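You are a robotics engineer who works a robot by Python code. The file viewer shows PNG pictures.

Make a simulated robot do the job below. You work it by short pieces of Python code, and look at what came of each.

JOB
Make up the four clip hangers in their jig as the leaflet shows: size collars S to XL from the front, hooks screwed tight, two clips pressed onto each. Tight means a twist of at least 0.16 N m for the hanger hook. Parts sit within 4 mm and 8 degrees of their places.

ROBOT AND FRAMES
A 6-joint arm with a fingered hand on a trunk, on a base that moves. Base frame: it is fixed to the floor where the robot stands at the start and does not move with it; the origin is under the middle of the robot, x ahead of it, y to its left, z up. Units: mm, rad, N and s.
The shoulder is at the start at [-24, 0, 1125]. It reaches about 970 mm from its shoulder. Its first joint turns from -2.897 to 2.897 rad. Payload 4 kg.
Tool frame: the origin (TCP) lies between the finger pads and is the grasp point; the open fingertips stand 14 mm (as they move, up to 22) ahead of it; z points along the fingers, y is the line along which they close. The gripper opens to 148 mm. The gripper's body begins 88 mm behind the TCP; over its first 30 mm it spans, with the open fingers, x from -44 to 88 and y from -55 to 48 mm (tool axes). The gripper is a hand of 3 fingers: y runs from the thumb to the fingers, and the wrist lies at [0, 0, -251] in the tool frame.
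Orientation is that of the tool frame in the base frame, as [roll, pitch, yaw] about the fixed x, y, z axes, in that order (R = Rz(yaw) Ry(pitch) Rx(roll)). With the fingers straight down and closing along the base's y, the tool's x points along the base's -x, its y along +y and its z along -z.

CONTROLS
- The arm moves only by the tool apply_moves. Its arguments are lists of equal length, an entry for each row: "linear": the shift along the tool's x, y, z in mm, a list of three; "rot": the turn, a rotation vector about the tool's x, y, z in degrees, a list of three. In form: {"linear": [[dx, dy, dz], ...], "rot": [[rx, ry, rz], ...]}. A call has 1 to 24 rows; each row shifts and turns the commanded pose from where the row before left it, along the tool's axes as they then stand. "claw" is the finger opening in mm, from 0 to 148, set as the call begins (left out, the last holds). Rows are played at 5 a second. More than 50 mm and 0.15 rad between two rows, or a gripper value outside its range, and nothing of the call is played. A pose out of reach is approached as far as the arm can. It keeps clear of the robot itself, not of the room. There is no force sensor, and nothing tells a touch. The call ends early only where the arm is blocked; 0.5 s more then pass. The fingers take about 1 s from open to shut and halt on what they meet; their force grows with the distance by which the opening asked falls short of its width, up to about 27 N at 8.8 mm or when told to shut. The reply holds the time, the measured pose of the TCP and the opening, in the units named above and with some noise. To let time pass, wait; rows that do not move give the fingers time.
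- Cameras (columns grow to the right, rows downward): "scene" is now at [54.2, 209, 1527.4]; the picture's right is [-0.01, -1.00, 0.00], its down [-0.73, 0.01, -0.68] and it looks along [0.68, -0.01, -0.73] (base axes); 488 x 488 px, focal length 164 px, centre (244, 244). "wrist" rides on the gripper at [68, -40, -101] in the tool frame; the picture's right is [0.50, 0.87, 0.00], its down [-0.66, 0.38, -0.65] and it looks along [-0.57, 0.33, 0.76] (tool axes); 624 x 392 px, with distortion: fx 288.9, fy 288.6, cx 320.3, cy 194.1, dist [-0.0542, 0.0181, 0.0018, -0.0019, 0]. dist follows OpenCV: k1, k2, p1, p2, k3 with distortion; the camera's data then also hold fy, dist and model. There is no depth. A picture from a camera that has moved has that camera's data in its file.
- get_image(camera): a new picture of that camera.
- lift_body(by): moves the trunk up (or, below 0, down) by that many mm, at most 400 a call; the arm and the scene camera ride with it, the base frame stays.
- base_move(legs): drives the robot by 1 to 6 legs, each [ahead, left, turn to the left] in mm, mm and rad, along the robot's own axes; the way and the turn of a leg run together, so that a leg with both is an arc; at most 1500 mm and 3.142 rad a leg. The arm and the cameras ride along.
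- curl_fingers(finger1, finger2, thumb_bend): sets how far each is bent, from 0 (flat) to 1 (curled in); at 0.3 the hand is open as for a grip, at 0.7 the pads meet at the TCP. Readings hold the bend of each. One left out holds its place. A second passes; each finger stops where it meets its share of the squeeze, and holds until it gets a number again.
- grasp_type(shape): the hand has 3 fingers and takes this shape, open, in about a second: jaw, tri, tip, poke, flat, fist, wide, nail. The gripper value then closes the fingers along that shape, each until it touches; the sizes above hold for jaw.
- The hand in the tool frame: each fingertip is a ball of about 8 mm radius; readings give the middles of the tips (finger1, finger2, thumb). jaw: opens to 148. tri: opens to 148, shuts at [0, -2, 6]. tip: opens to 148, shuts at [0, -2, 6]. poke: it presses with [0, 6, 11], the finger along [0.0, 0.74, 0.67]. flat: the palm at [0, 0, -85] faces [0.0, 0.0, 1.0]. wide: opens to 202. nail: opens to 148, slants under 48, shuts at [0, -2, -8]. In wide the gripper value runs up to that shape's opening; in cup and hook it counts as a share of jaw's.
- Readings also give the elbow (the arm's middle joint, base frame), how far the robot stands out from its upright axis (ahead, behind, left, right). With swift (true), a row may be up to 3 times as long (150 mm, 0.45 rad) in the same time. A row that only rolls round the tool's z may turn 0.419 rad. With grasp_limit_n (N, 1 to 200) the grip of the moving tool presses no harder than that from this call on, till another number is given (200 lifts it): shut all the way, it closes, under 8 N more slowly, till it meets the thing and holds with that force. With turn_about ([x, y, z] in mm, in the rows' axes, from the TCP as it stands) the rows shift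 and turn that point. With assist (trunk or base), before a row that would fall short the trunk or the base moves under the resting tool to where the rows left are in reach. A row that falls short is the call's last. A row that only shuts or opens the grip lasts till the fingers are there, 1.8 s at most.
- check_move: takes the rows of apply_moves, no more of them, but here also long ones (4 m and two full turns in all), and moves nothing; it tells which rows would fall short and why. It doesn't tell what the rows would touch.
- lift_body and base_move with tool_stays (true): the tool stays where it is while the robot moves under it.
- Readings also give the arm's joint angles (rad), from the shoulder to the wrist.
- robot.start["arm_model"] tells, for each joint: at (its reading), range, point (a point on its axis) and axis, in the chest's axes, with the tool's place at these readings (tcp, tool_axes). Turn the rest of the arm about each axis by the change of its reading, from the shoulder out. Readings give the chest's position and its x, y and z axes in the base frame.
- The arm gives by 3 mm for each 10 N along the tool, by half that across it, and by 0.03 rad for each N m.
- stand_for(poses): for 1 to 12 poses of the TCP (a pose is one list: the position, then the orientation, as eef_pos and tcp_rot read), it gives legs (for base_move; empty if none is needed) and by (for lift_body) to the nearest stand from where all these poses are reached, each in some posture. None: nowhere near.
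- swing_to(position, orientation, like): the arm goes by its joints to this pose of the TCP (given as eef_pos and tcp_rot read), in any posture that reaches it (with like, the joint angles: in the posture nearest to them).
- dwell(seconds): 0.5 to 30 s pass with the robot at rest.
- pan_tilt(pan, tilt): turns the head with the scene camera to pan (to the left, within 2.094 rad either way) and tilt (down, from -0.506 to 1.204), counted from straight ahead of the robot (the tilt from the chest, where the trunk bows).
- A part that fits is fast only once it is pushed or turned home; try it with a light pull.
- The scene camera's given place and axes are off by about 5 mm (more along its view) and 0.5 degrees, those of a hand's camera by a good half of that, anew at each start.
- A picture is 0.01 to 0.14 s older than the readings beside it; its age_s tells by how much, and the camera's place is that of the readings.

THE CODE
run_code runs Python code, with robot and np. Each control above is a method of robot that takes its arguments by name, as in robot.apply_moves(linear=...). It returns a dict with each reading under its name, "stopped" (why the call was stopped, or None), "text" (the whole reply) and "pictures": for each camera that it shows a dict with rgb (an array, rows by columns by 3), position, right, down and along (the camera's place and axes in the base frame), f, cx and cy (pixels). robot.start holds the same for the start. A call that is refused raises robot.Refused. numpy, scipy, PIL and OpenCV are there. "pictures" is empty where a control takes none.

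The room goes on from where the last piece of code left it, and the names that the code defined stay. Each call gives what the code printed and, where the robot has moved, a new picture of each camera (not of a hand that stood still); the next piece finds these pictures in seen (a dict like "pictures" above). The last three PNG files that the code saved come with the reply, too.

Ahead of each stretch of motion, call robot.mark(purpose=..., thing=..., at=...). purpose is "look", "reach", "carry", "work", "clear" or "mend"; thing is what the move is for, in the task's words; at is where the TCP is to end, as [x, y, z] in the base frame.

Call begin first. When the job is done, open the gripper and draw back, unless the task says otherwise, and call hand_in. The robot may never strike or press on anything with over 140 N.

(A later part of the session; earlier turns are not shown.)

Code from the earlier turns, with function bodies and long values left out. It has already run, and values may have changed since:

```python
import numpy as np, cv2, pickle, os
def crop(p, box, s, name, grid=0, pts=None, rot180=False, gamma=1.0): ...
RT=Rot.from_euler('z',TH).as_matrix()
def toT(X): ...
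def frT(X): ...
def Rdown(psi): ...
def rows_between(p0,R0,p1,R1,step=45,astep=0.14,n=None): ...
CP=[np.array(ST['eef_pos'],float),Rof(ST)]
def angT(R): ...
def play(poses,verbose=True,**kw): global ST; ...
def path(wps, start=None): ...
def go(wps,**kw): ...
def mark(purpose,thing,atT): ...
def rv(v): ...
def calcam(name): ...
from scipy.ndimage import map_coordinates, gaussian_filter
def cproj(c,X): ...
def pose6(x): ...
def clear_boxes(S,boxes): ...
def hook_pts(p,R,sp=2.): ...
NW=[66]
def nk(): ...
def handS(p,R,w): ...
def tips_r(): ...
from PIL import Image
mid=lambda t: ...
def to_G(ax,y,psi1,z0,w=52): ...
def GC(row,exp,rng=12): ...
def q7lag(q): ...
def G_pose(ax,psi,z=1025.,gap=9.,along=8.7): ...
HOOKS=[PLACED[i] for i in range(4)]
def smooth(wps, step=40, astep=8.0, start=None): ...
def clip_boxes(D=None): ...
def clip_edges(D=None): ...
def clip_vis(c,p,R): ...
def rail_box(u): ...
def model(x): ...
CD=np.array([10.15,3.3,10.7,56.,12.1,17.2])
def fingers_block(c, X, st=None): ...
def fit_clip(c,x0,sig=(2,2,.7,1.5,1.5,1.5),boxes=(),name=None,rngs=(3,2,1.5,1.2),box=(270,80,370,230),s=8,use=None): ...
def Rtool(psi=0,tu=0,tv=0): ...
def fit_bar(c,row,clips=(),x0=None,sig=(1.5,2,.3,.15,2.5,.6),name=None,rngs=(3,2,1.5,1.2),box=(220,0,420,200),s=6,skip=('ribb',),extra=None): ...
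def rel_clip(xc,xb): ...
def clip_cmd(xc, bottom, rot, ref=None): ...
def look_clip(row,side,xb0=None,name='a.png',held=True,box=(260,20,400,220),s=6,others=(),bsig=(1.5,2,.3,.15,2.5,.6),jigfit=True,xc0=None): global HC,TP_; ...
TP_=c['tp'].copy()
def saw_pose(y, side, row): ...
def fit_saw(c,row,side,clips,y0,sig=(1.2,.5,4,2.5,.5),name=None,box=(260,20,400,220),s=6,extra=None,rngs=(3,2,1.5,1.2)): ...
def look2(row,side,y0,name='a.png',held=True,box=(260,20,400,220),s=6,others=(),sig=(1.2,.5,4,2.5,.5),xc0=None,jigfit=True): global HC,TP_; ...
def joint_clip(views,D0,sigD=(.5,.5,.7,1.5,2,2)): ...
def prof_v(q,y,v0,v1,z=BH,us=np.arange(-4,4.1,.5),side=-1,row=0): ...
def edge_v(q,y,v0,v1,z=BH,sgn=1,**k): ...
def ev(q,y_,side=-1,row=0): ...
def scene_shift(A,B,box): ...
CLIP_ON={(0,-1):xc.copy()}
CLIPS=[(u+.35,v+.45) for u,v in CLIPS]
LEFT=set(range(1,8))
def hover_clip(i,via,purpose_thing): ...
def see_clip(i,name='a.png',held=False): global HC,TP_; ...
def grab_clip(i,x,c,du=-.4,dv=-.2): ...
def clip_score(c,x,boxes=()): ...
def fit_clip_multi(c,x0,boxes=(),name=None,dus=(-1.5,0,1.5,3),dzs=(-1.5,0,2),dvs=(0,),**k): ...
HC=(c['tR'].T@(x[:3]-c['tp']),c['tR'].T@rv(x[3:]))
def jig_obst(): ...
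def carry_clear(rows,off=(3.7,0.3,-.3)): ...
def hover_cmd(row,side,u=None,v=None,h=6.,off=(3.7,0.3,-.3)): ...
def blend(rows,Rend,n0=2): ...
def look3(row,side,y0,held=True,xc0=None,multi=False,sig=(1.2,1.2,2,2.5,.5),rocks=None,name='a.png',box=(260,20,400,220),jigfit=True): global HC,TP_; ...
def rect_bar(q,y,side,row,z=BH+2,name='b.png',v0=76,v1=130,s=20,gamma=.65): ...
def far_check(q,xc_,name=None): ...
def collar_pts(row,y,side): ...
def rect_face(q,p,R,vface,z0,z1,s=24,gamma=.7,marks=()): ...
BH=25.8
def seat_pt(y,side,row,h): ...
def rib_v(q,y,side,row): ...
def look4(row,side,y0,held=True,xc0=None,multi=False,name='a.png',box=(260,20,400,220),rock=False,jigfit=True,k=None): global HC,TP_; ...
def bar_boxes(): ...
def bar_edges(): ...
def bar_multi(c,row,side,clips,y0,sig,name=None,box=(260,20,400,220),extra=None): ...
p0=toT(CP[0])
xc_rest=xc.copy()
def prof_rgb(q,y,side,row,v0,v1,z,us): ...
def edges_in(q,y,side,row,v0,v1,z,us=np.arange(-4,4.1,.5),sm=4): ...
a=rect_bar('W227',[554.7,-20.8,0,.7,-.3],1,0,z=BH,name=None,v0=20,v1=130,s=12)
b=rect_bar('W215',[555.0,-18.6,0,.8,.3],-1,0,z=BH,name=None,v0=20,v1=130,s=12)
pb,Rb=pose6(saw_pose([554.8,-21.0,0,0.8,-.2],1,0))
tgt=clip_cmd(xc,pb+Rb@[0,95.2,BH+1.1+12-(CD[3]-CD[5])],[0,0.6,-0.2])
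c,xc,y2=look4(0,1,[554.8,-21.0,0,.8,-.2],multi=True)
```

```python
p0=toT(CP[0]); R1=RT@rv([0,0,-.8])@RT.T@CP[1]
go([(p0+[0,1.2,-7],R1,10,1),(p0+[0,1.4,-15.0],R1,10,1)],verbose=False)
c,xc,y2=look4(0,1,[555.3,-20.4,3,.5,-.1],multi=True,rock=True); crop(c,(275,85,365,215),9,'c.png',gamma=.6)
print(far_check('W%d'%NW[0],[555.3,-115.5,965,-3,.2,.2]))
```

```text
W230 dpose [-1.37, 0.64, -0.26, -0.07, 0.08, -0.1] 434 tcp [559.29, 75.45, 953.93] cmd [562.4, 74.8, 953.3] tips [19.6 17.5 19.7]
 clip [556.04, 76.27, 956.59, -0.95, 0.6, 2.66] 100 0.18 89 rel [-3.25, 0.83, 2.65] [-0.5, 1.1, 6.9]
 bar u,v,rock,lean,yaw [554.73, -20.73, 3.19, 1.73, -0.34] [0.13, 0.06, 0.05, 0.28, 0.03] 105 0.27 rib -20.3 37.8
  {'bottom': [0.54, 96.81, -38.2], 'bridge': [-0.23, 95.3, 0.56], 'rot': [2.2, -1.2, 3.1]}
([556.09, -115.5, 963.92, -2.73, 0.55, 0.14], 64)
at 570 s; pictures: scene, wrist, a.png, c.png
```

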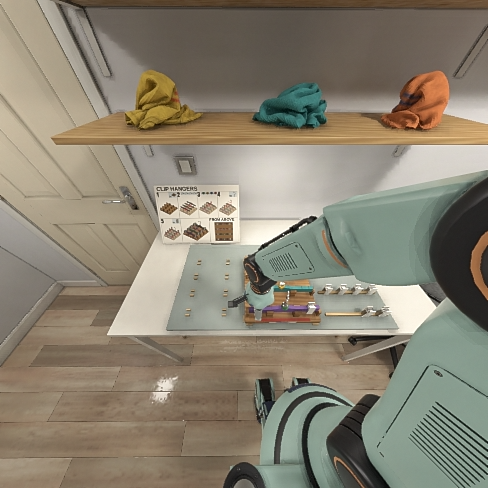

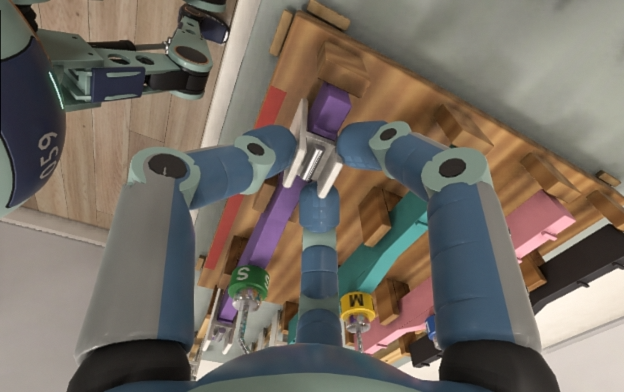

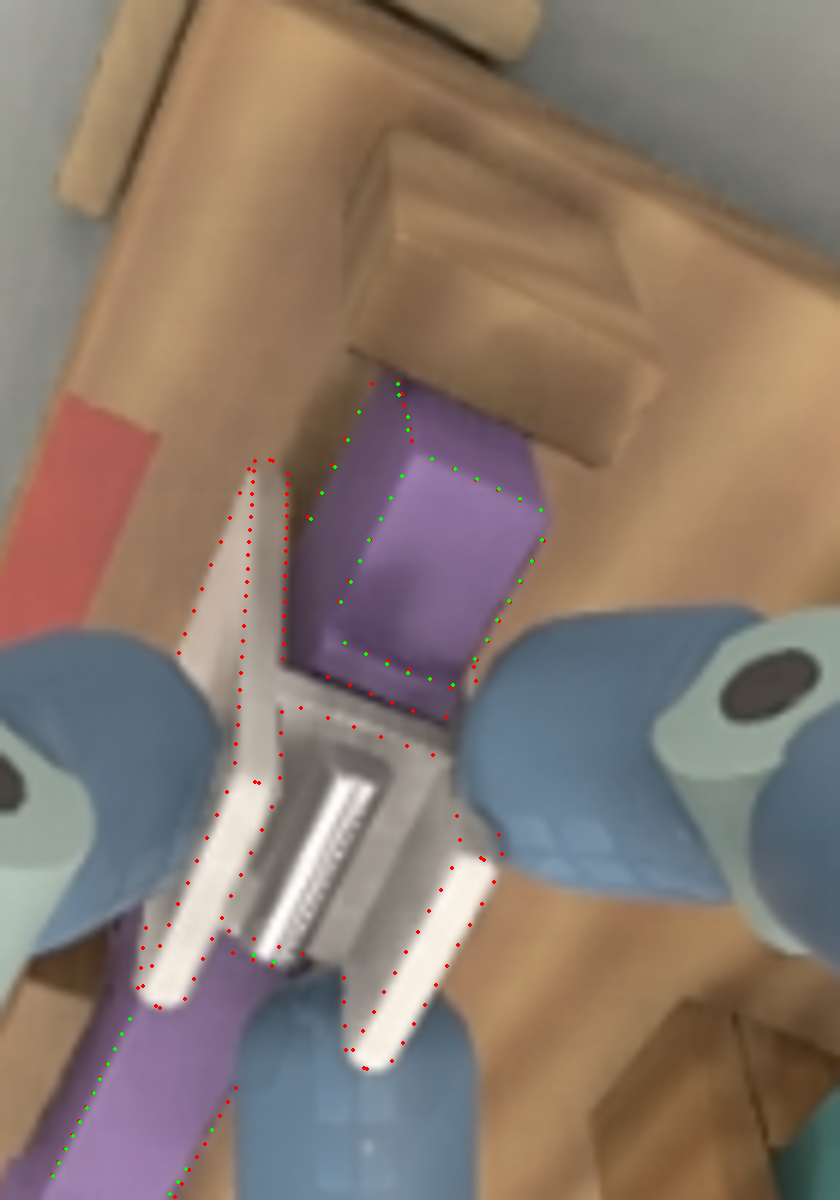

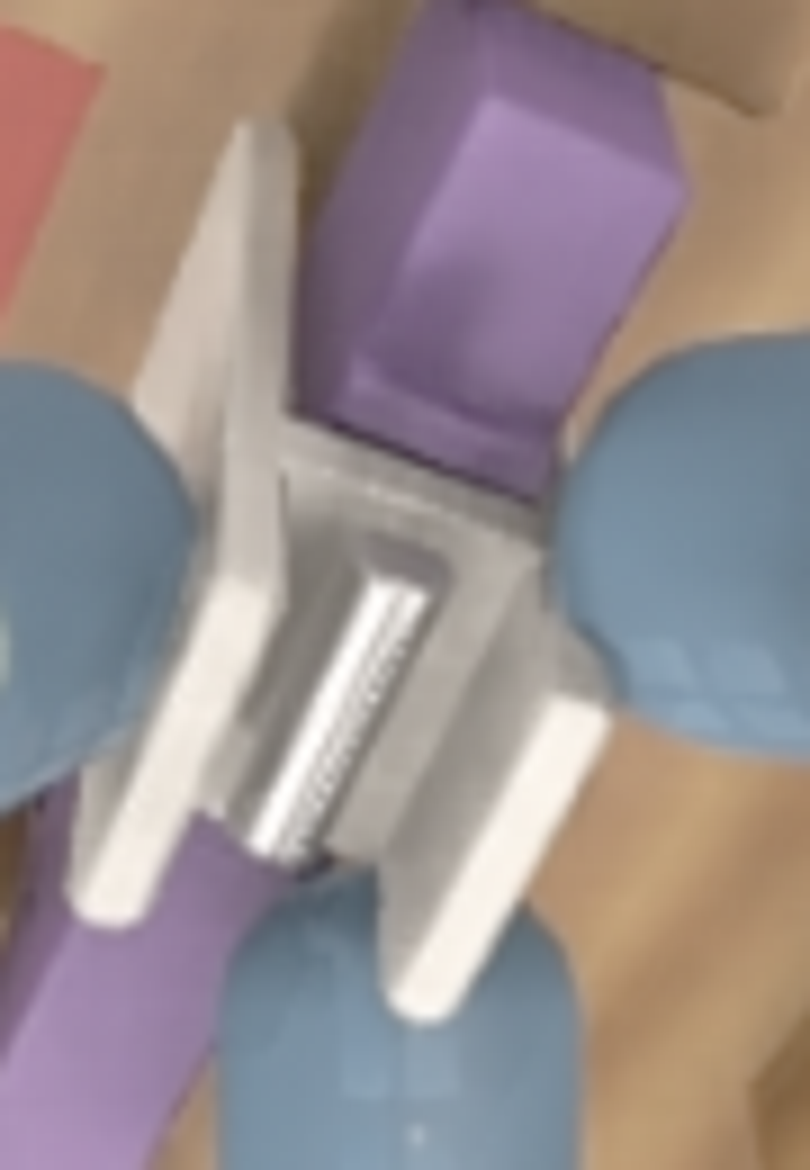

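```python
p0=toT(CP[0]); R1=RT@rv([0,0,-2.])@RT.T@CP[1]
go([(p0+[0,-.5,6.0],R1,3)],verbose=False)
c,xc,y2=look4(0,1,[555.3,-20.6,-.3,.8,-.1],multi=True,rock=True); crop(c,(275,85,365,215),9,'c.png',gamma=.6)
print(far_check('W%d'%NW[0],[555.3,-115.5,958.3,0,.2,.2]))
```

```text
W231 dpose [-1.11, 0.56, -0.54, -0.04, -0.1, -0.01] 409 tcp [558.95, 74.25, 959.4] cmd [562.4, 74.3, 959.3] tips [19.6 17.5 19.7]
 clip [555.84, 74.58, 961.51, 1.04, 0.78, 2.17] 100 0.11 92 rel [-3.11, 0.33, 2.1] [1.4, 1.4, 8.3]
 bar u,v,rock,lean,yaw [554.79, -19.6, -0.92, 1.41, -0.3] [0.11, 0.2, 0.11, 0.24, 0.04] 80 0.12 rib -20.8 33.6
  {'bottom': [0.07, 95.01, -37.69], 'bridge': [-0.34, 94.94, 1.11], 'rot': [0.1, -0.6, 2.5]}
([554.76, -115.5, 959.63, 0.02, 0.98, 0.02], 90)
at 571 s; pictures: scene, wrist, a.png, c.png
```

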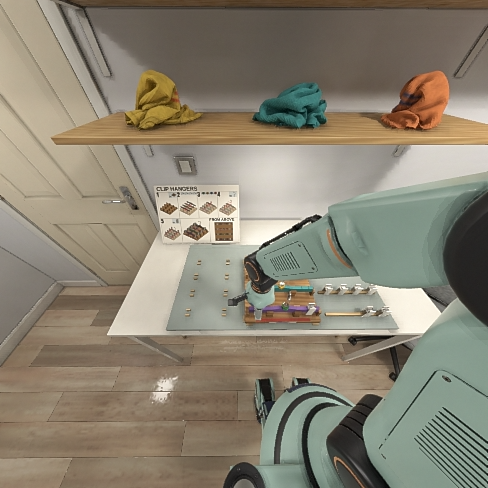

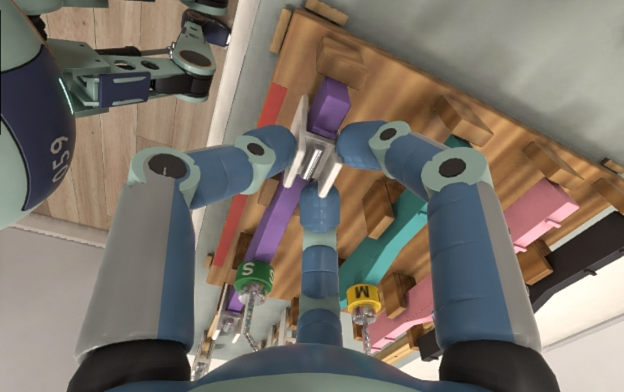

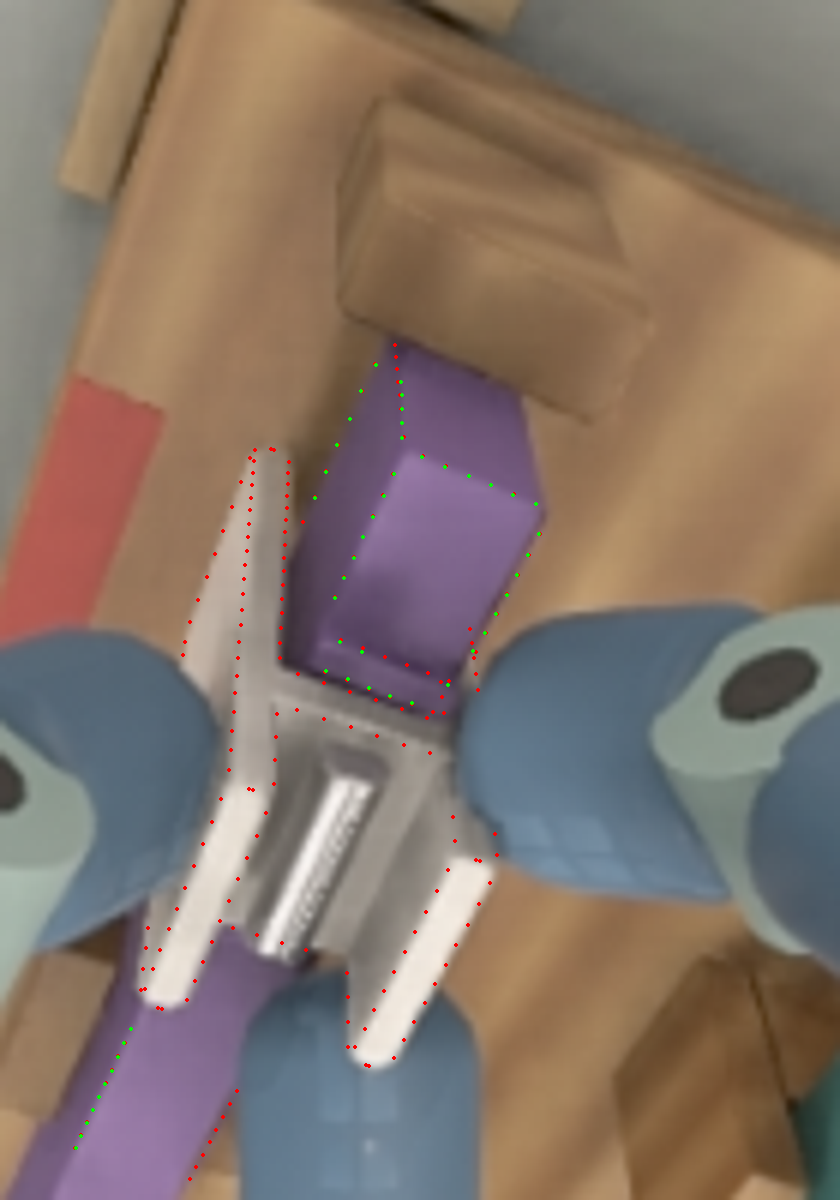

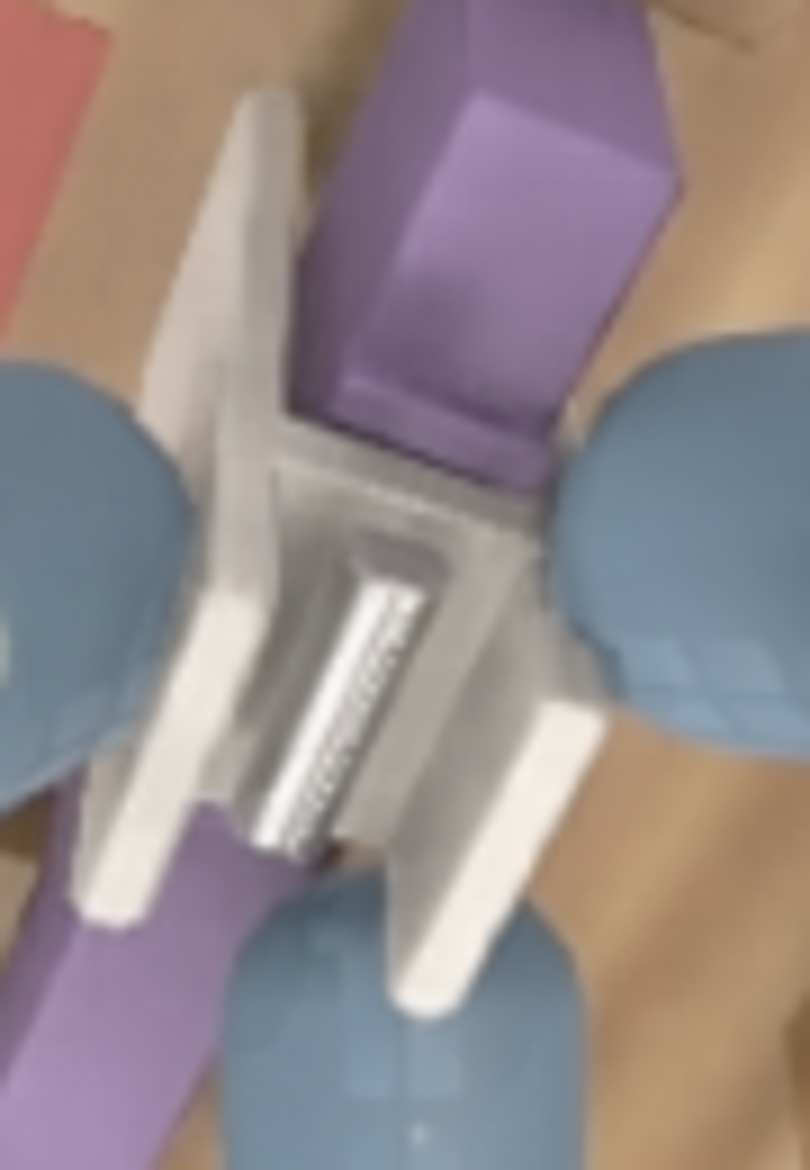

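```python
def gapinfo(q,y,side,row):
    r=(103,113) if side>0 else (-86.5,-77)
    return edges_in(q,y,side,row,r[0],r[1],BH+2,us=np.arange(-4,1.1,.5),sm=2)
print(gapinfo('W231',y2,1,0))
p0=toT(CP[0])
go([(p0+[0,-1.2,-2.8],None,5),(p0+[0,-3.2,-4.2],None,5),(p0+[0,-5.2,-8.6],None,5)],verbose=False)
c,xc,y2=look4(0,1,[555.0,-21.0,0.1,.8,-.1],multi=True,rock=True); crop(c,(275,85,365,215),9,'c.png',gamma=.6)
print(far_check('W%d'%NW[0],[555.0,-116,959,0,.2,.2])); print(gapinfo('W%d'%NW[0],y2,1,0))
```

```text
[(104.1, -53.6), (106.0, -58.9), (106.9, 44.7), (108.5, 7.2), (109.5, -28.9), (110.7, 8.4), (112.2, 7.7)]
W232 dpose [-0.67, 1.35, -0.02, -0.14, -0.01, -0.15] 406 tcp [559.58, 72.08, 954.58] cmd [562.4, 69.1, 950.7] tips [19.6 16.3 20. ]
 clip [556.08, 73.4, 957.69, 0.12, 0.55, 2.0] 106 0.14 95 rel [-3.5, 1.32, 3.1] [0.3, 1.2, 8.2]
 bar u,v,rock,lean,yaw [554.71, -21.12, 0.11, 1.03, -0.46] [0.11, 0.07, 0.06, 0.22, 0.03] 88 0.13 rib -20.8 37.8
  {'bottom': [0.3, 94.65, -38.94], 'bridge': [-0.02, 94.51, -0.14], 'rot': [0.2, -0.5, 2.5]}
([554.52, -116.0, 958.34, 0.12, 0.85, 0.07], 84)
[(103.6, 21.7), (104.5, -47.7), (106.3, -66.0), (107.2, 50.7), (108.7, 8.2), (109.8, -32.1), (111.1, 6.9), (112.3, 8.8)]
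at 571 s; pictures: scene, wrist, a.png, c.png
```

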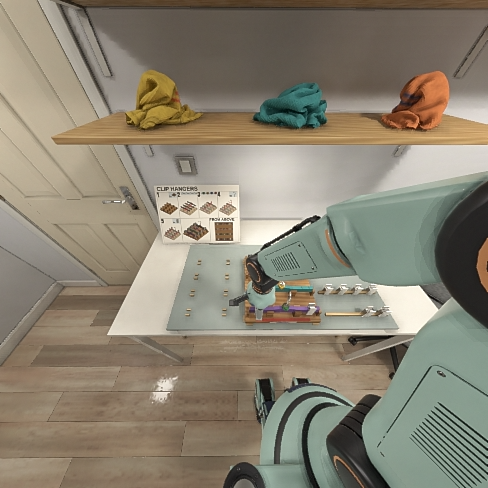

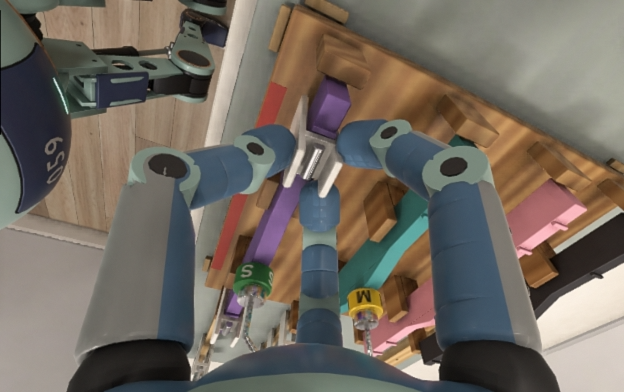

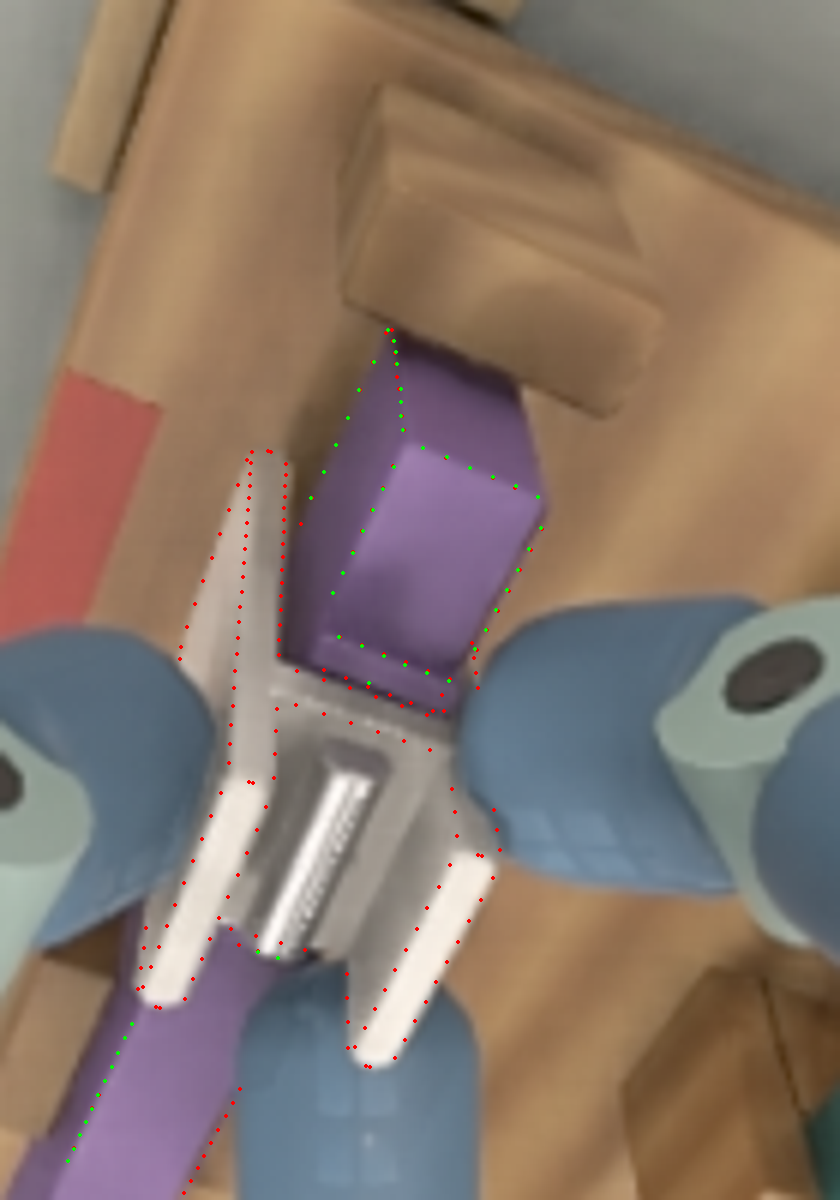

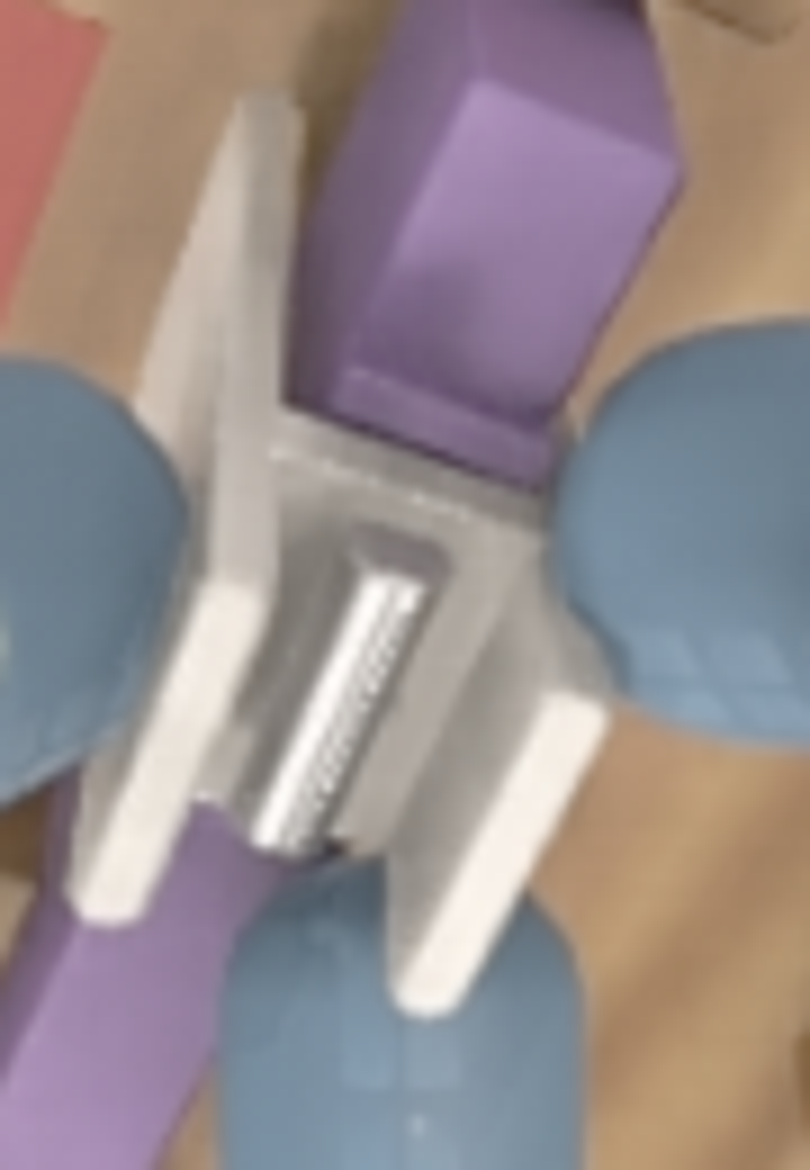

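```python
p0=toT(CP[0])
go([(p0+[0,2.5,4.6],None,6),(p0+[0,4.3,8.8],None,6)],verbose=False)
c,xc,y2=look4(0,1,[555.0,-20.5,-.8,.8,-.1],multi=True,rock=True); crop(c,(275,85,365,215),9,'c.png',gamma=.6)
print(gapinfo('W%d'%NW[0],y2,1,0))
```

```text
W233 dpose [-0.17, -0.23, -0.53, -0.06, -0.05, -0.05] 400 tcp [559.39, 73.31, 960.34] cmd [562.4, 73.4, 959.5] tips [19.3 17.6 20. ]
 clip [555.83, 73.74, 962.65, 2.28, -0.17, 2.06] 111 0.17 92 rel [-3.57, 0.43, 2.31] [2.6, 0.5, 8.3]
 bar u,v,rock,lean,yaw [555.42, -20.24, -1.23, 0.52, -0.36] [0.1, 0.2, 0.11, 0.21, 0.04] 87 0.11 rib -21.1 37.9
  {'bottom': [0.02, 96.0, -37.36], 'bridge': [-0.41, 95.29, 1.43], 'rot': [1.0, -0.7, 2.4]}
[(104.1, -53.9), (106.0, -58.8), (106.9, 50.6), (108.4, 6.5), (109.5, -31.9), (110.9, 8.2), (112.2, 9.8)]
at 572 s; pictures: scene, wrist, a.png, c.png
```

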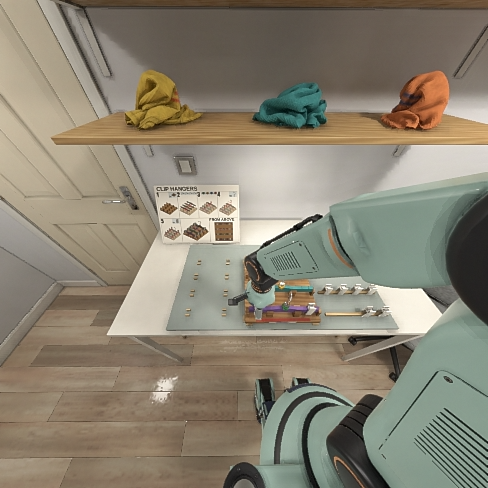

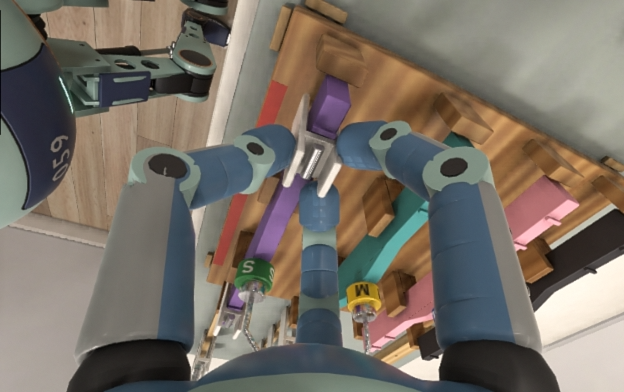

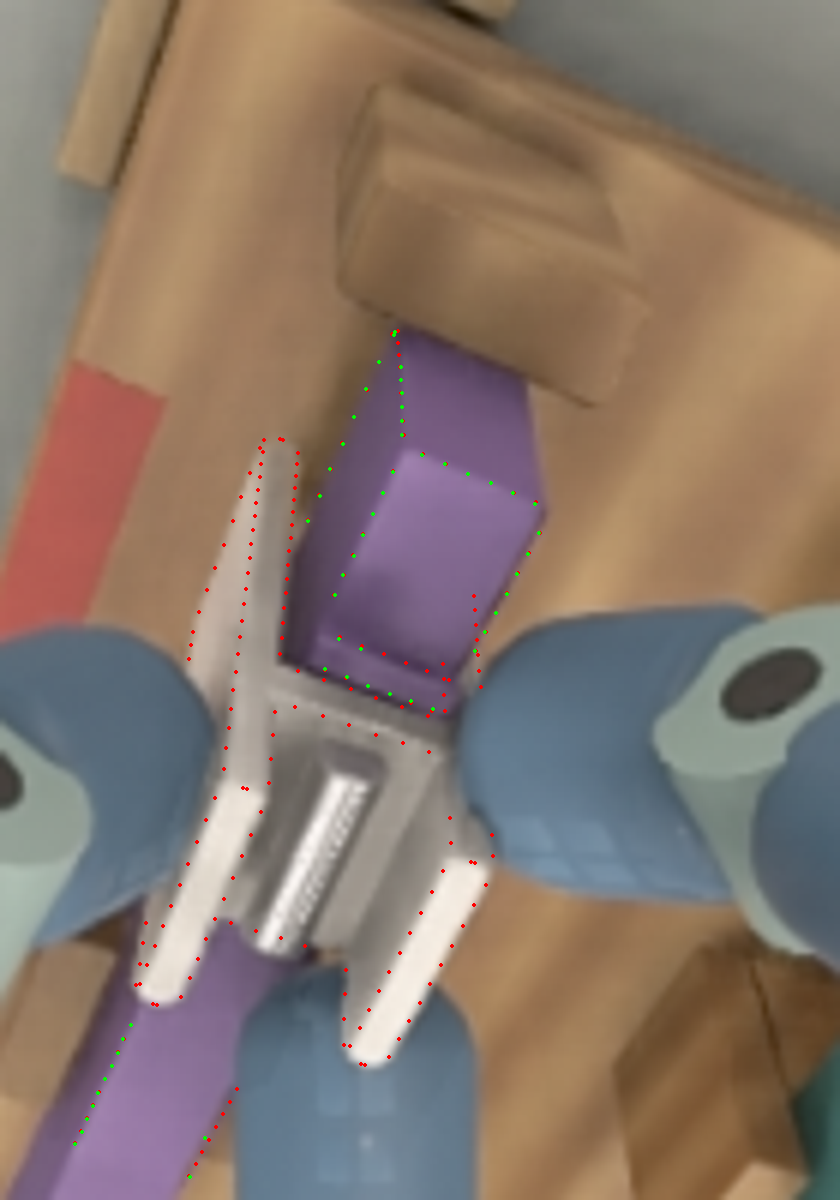

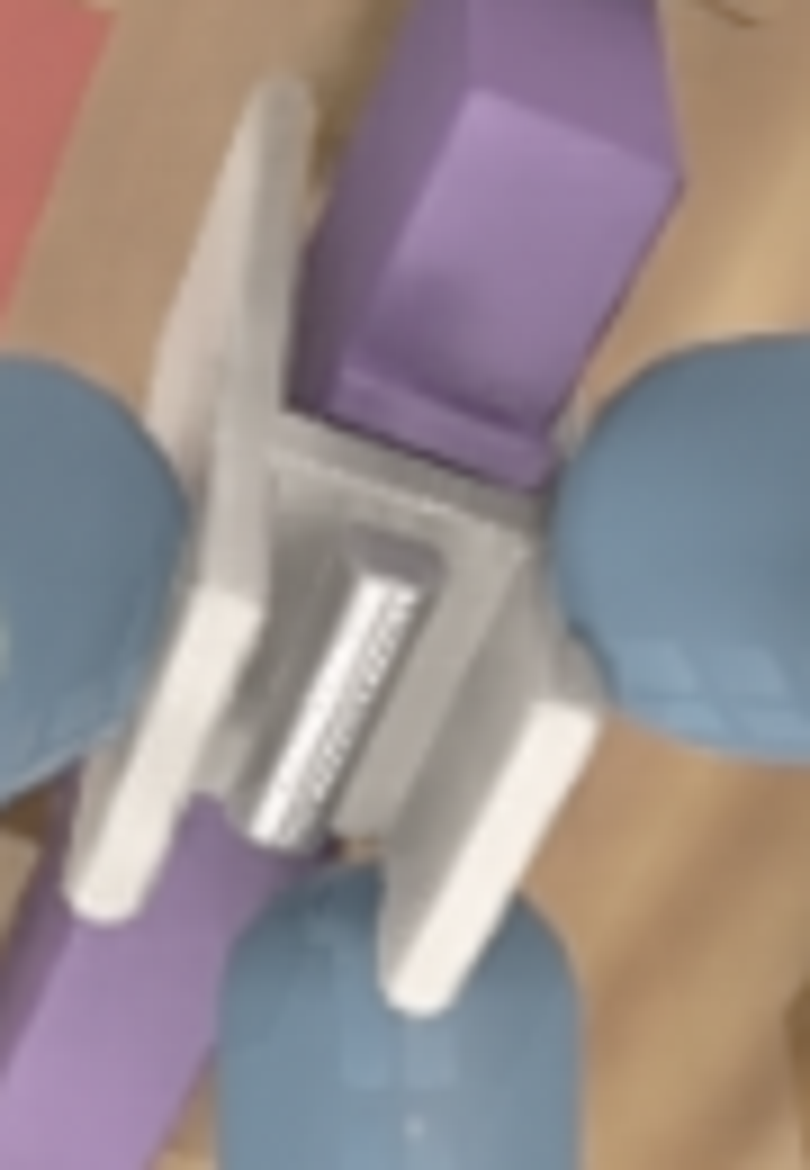

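```python
p0=toT(CP[0])
go([(p0+[0,4.3,-2.6],None,3)],verbose=False)
c,xc,y2=look4(0,1,[555.0,-19.3,-.3,.8,-.1],multi=True,rock=True); crop(c,(275,85,365,215),9,'c.png',gamma=.6)
print(gapinfo('W%d'%NW[0],y2,1,0))
```

```text
W234 dpose [-1.63, -0.66, -0.88, 0.0, -0.07, 0.16] 415 tcp [559.05, 74.72, 958.35] cmd [562.4, 77.7, 956.9] tips [17.8 16.9 20. ]
 clip [555.73, 74.65, 960.75, 1.21, 0.01, 1.86] 104 0.17 87 rel [-3.32, -0.07, 2.4] [1.7, 0.6, 7.8]
 bar u,v,rock,lean,yaw [555.05, -19.35, -0.86, 0.47, -0.38] [0.11, 0.25, 0.14, 0.25, 0.04] 82 0.14 rib -20.3 35.6
  {'bottom': [0.11, 95.02, -38.3], 'bridge': [-0.18, 94.78, 0.5], 'rot': [0.3, -0.4, 2.2]}
[(104.3, -49.0), (106.1, -67.4), (107.0, 49.8), (108.6, 6.9), (109.6, -28.9), (110.7, 9.2), (112.2, 7.2)]
at 573 s; pictures: scene, wrist, a.png, c.png
```

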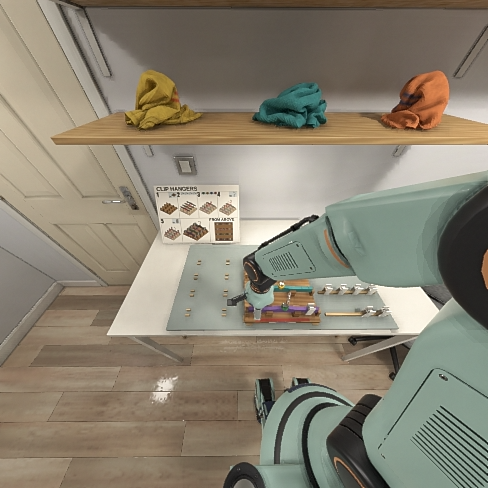

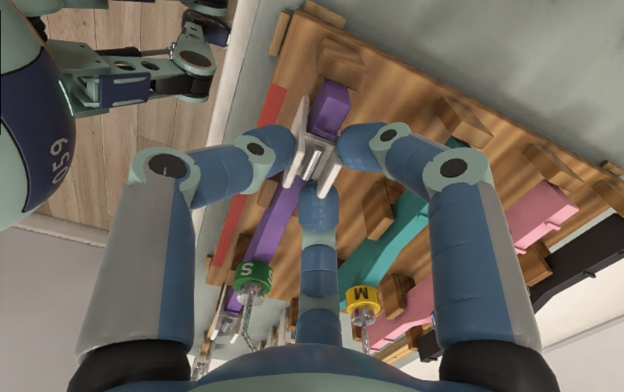

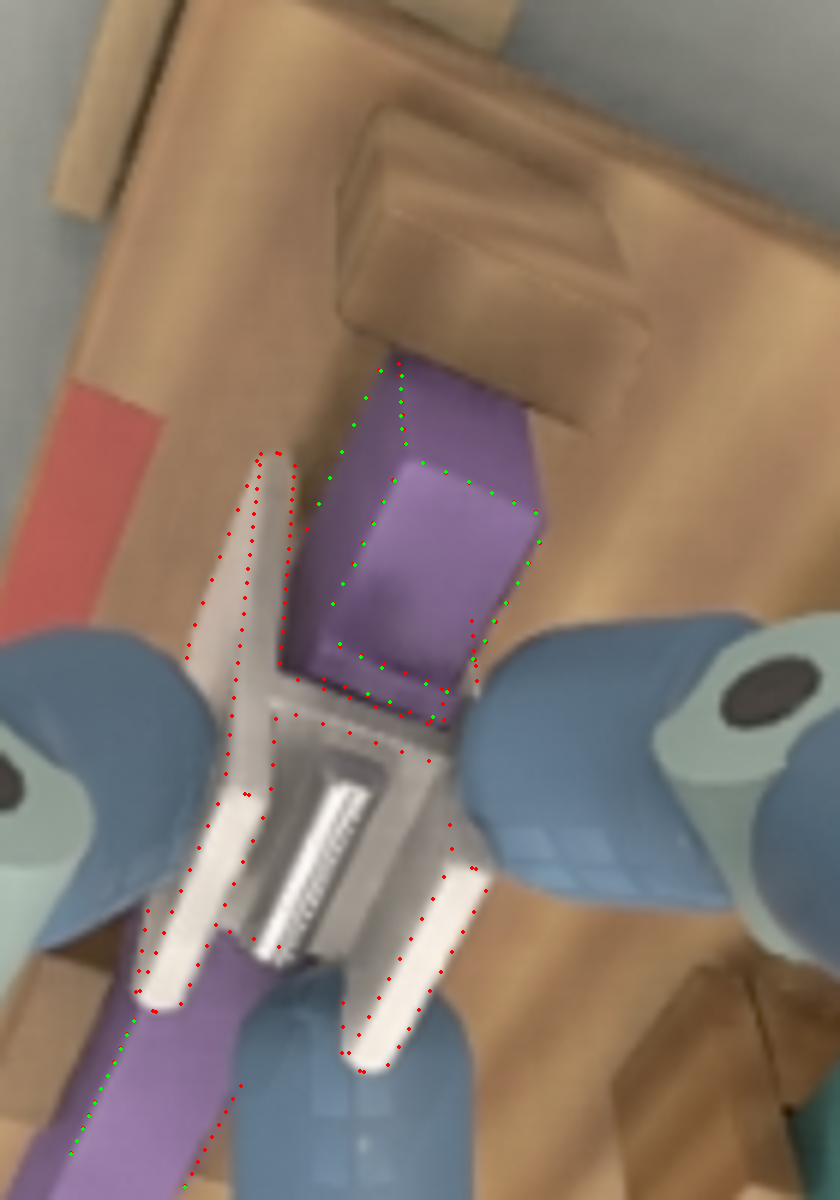

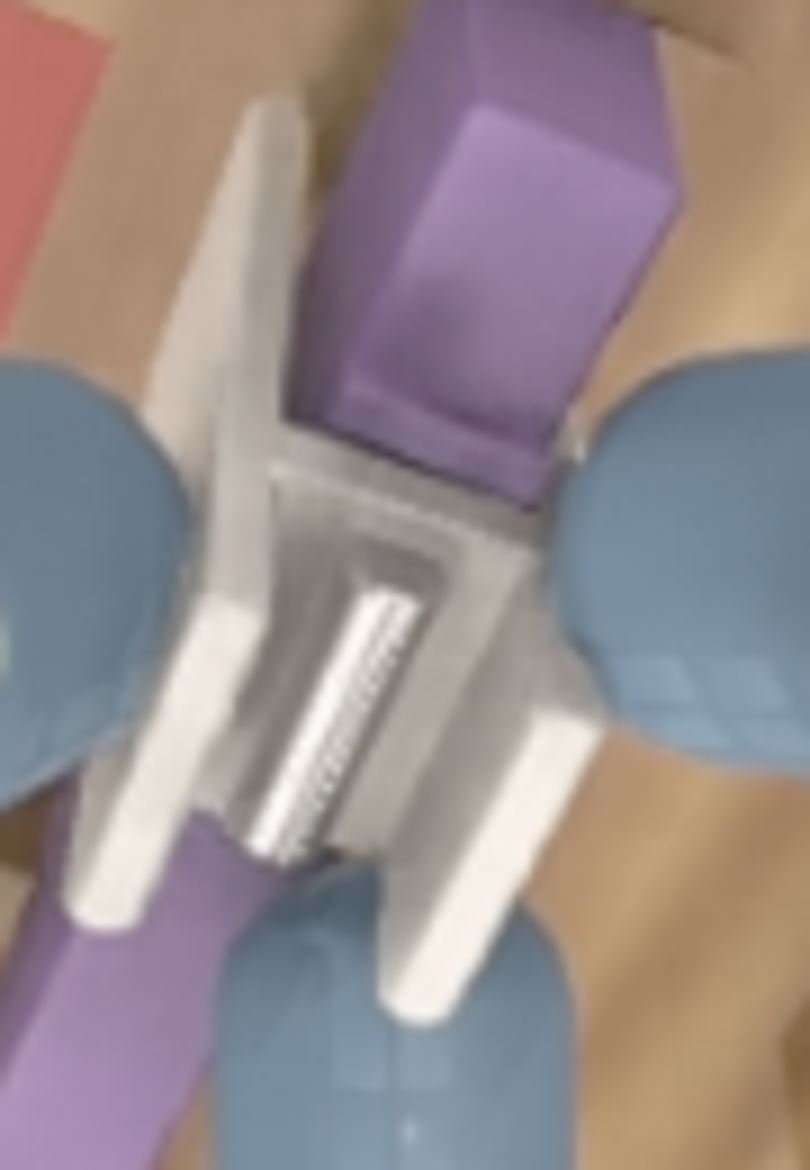

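```python
CLIP_ON[(0,1)]=np.r_[555.7,74.6,958.3,0,0,2.]
mark('clear','second clip of the S hanger',[558.5,74,985])
p0=toT(CP[0])
go([(p0+[0,-3.2,-1.2],None,5)],verbose=False)
go([(toT(CP[0]),None,10,1)],claw=42,grasp_limit_n=12,verbose=False)
c,xc,y2=look4(0,1,[555.0,-19.8,0,.5,-.1],held=False,xc0=[555.7,74.6,959,0,0,2],multi=True)
print(far_check('W%d'%NW[0],[555.0,-115,959,0,.2,.2]))
def hand_clear(rows,w=42,off=(3.7,0.3,-.3)):
    Pk=np.vstack([hook_pts(np.array(p,float),R,2.) for p,R in HOOKS]); B=jig_obst(); out=[]; prev=CP
    for p,R in rows:
        m=[99,99]
        for q,Q in rows_between(prev[0],prev[1],p,R,n=5):
            H=handS(toT(q)-off,RT.T@Q,w); m=np.minimum(m,[(np.linalg.norm(H[:,None,:3]-Pk[None],axis=2)-H[:,3:4]-1.7).min(),clear_boxes(H,B)])
        out.append(m); prev=(p,R)
    return np.round(out,0)
def hover_pos(i): u,v=CLIPS[i]; return np.array([u+2.7+3.7,v,949.])
p0=toT(CP[0]); ph=hover_pos(2)
rows=path([(p0+[0,0,24],-4,24)])
rows+=smooth([(np.array([535,60,1015.]),-2),(np.array([503,10,1045.]),0),(np.array([503,-60,1045.]),0),(np.array([535,-200,1012.]),0),(ph+[-1,22,28],0),(ph+[0,2,10],0)],step=45,start=rows[-1])+[(frT(ph),Rdown(0))]
for (p,R),m in zip(rows,hand_clear(rows)): print(np.round(toT(p)),m)
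```

```text
W235 dpose [-0.96, -0.67, -0.13, -0.08, -0.03, 0.16] 408 tcp [559.92, 72.83, 957.4] cmd [562.4, 74.5, 955.7] tips [29.2 28.9 29. ]
 clip [556.18, 73.85, 958.34, 0.96, 0.44, 1.38] 139 0.23 118 rel [-3.74, 1.02, 0.94] [1.7, 0.6, 7.8]
 bar u,v,rock,lean,yaw [554.79, -20.7, -0.02, 1.02, -0.61] [0.1, 0.04, 0.02, 0.22, 0.03] 84 0.15 rib -20.6 42.5
  {'bottom': [0.17, 95.48, -38.38], 'bridge': [-0.21, 94.85, 0.41], 'rot': [0.9, -0.6, 2.0]}
([554.13, -115.0, 958.92, -0.07, 0.7, 0.09], 92)
[562.  74. 980.] [37.  6.]
[ 537.   61. 1013.] [22. 16.]
[ 512.   34. 1037.] [ 8. 45.]
[ 503.   -7. 1045.] [ 8. 57.]
[ 503.  -51. 1045.] [15. 65.]
[ 507.  -95. 1042.] [18. 64.]
[ 517. -137. 1031.] [42. 61.]
[ 529. -178. 1018.] [73. 52.]
[ 539. -219. 1007.] [99. 55.]
[ 549. -261.  997.] [99. 66.]
[ 557. -303.  984.] [99. 40.]
[ 560. -339.  959.] [99. 19.]
[ 560. -341.  949.] [99. 12.]
at 575 s; pictures: scene, wrist, a.png
```

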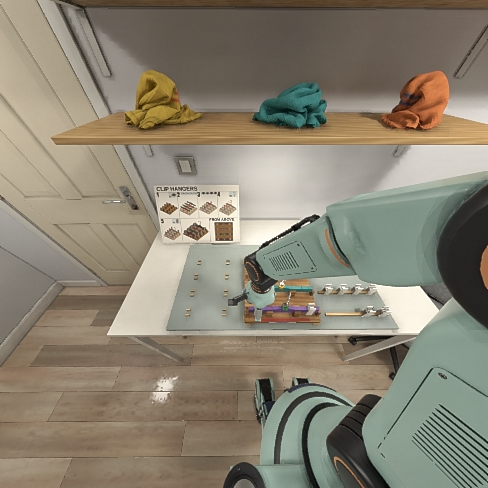

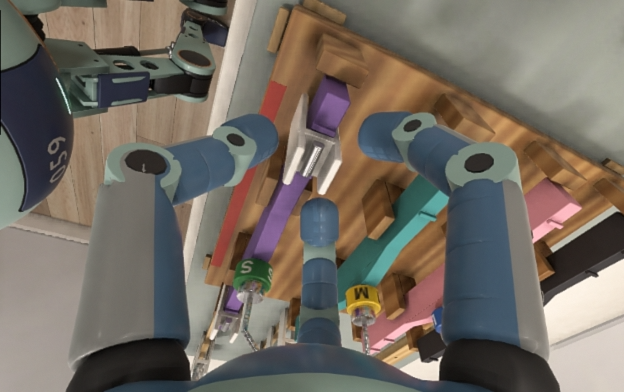

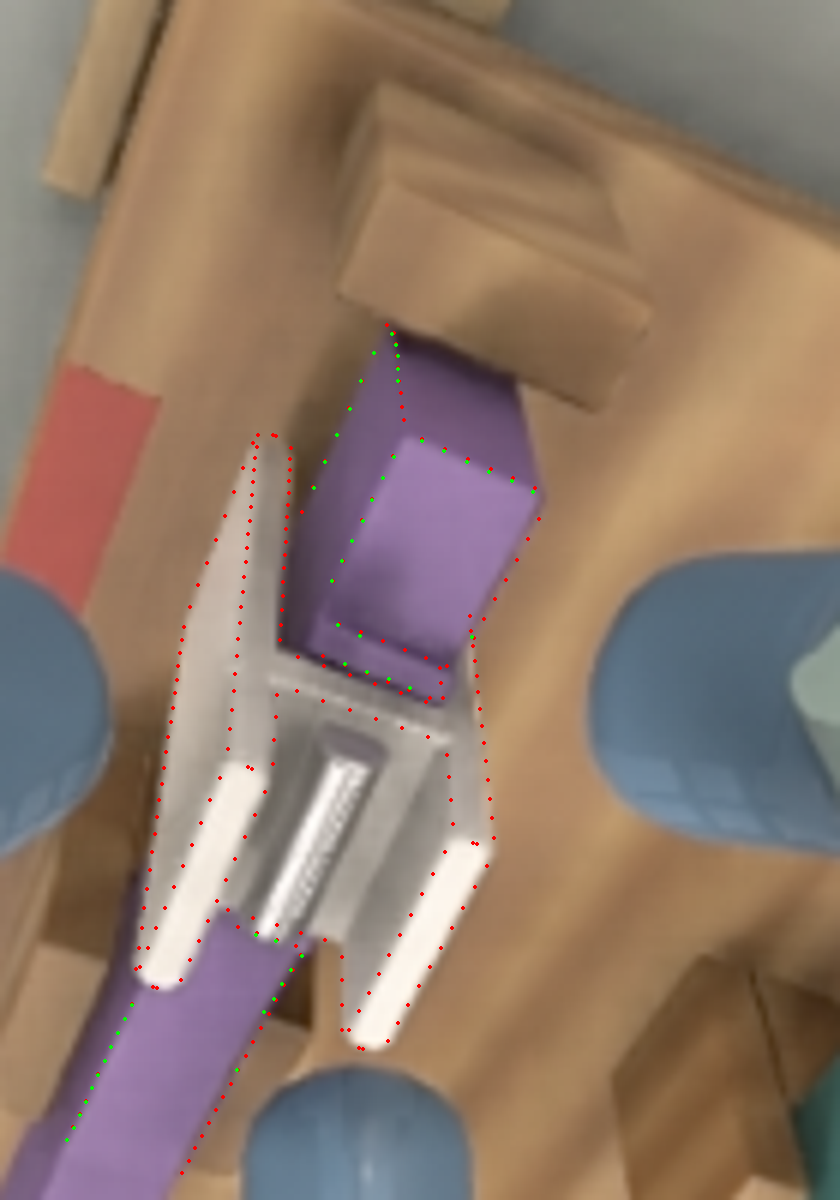

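```python
rows=path([(p0+[0,0,24],-4,24)])
rows+=smooth([(np.array([530,62,1020.]),-2),(np.array([497,10,1056.]),0),(np.array([499,-60,1055.]),0),(np.array([535,-200,1015.]),0),(ph+[-1,22,28],0),(ph+[0,2,10],0)],step=45,start=rows[-1])+[(frT(ph),Rdown(0))]
m=hand_clear(rows); print(m.T.tolist())
assert m[:,0].min()>=13
def see_clip(i,name='a.png',held=False):
    global HC,TP_
    u,v=CLIPS[i]; k=nk(); c=calcam(k); TP_=c['tp'].copy()
    if held:
        x,ii=fit_clip_multi(c,np.r_[c['tp']+[-2,.2,1.5],0,1,0],boxes=rail_box(u),name=name,dus=(-1.5,0,1.5,3),dzs=(-1,1)); HC=(c['tR'].T@(x[:3]-c['tp']),c['tR'].T@rv(x[3:]))
    else: x,ii=fit_clip(c,[u,v,928.3,0,0,-.3],sig=(2,2,.7,.3,.3,.5),boxes=rail_box(u),name=name,rngs=(4,2.5,1.5,1.2),box=(270,60,370,230),s=6)
    print(k,'clip',np.round(x,2).tolist(),ii['n'],ii['med'],'tcp',np.round(c['tp'],2).tolist(),'cmd',np.round(toT(CP[0]),1).tolist(),'rel',np.round(x[:3]-c['tp'],2).tolist(),'tips',tips_r()); return x,c
mark('reach','first clip for the M hanger',[CLIPS[2][0]+2.7,CLIPS[2][1],927.5])
play(rows,verbose=False); x,c=see_clip(2)
```

```text
[[37.0, 26.0, 16.0, 16.0, 26.0, 25.0, 33.0, 57.0, 84.0, 99.0, 99.0, 99.0, 99.0, 99.0], [6.0, 16.0, 44.0, 63.0, 76.0, 75.0, 75.0, 61.0, 56.0, 61.0, 64.0, 40.0, 19.0, 12.0]]
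W236 clip [554.89, -340.79, 928.22, 0.42, 0.26, -0.21] 163 0.19 tcp [556.73, -343.06, 949.13] cmd [560.1, -340.7, 949.0] rel [-1.85, 2.26, -20.91] tips [29.2 28.9 29. ]
at 578 s; pictures: scene, wrist, a.png
```

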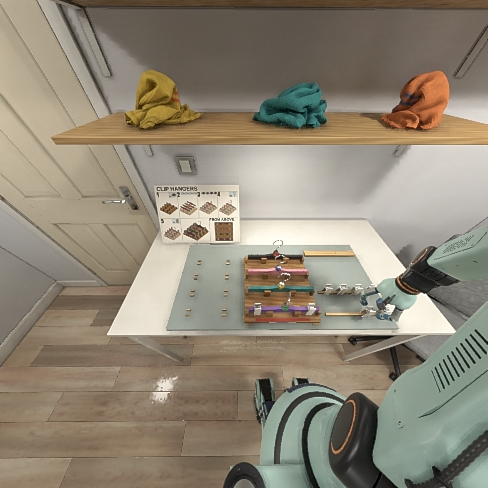

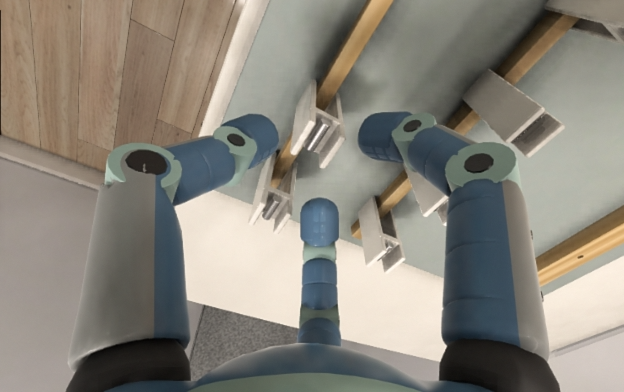

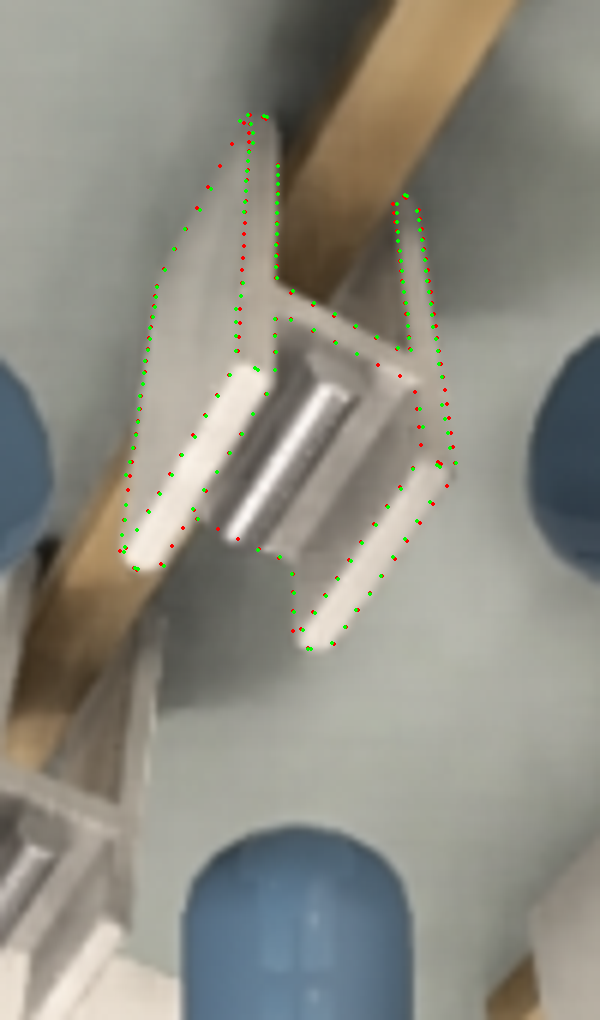

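```python
REL=np.array([-2.8,.2,.8])
def grab_clip(i,x,c,off=(3.6,.4,.3)):
    p1=x[:3]-REL+off; p0=toT(CP[0])
    go([(np.r_[p1[:2],p0[2]-10],0,20),(p1,0,20)],claw=38,verbose=False)
    x,c=see_clip(i,name=None); e=x[:3]-c['tp']-REL
    if abs(e[0])>.9 or abs(e[1])>1.6 or abs(e[2])>1.2:
        go([(toT(CP[0])+e,0,20)],verbose=False); print('nudged',np.round(e,1))
    go([(toT(CP[0]),None,10,1)],claw=16,grasp_limit_n=12,verbose=False)
    LEFT.discard(i); return see_clip(i,held=True)
x,c=grab_clip(2,x,c)
```

```text
W237 clip [554.04, -340.4, 928.6, 0.38, 0.33, -0.41] 160 0.18 tcp [557.88, -341.32, 928.42] cmd [561.3, -340.6, 927.7] rel [-3.84, 0.91, 0.18] tips [26.1 26.8 27.2]
nudged [-1.   0.7 -0.6]
W238 clip [555.92, -340.86, 929.83, 0.89, -0.04, -0.31] 141 0.19 tcp [557.44, -340.88, 927.43] cmd [560.2, -339.9, 927.1] rel [-1.52, 0.02, 2.41] tips [19.3 19.  18.3]
at 581 s; pictures: scene, wrist, a.png
```

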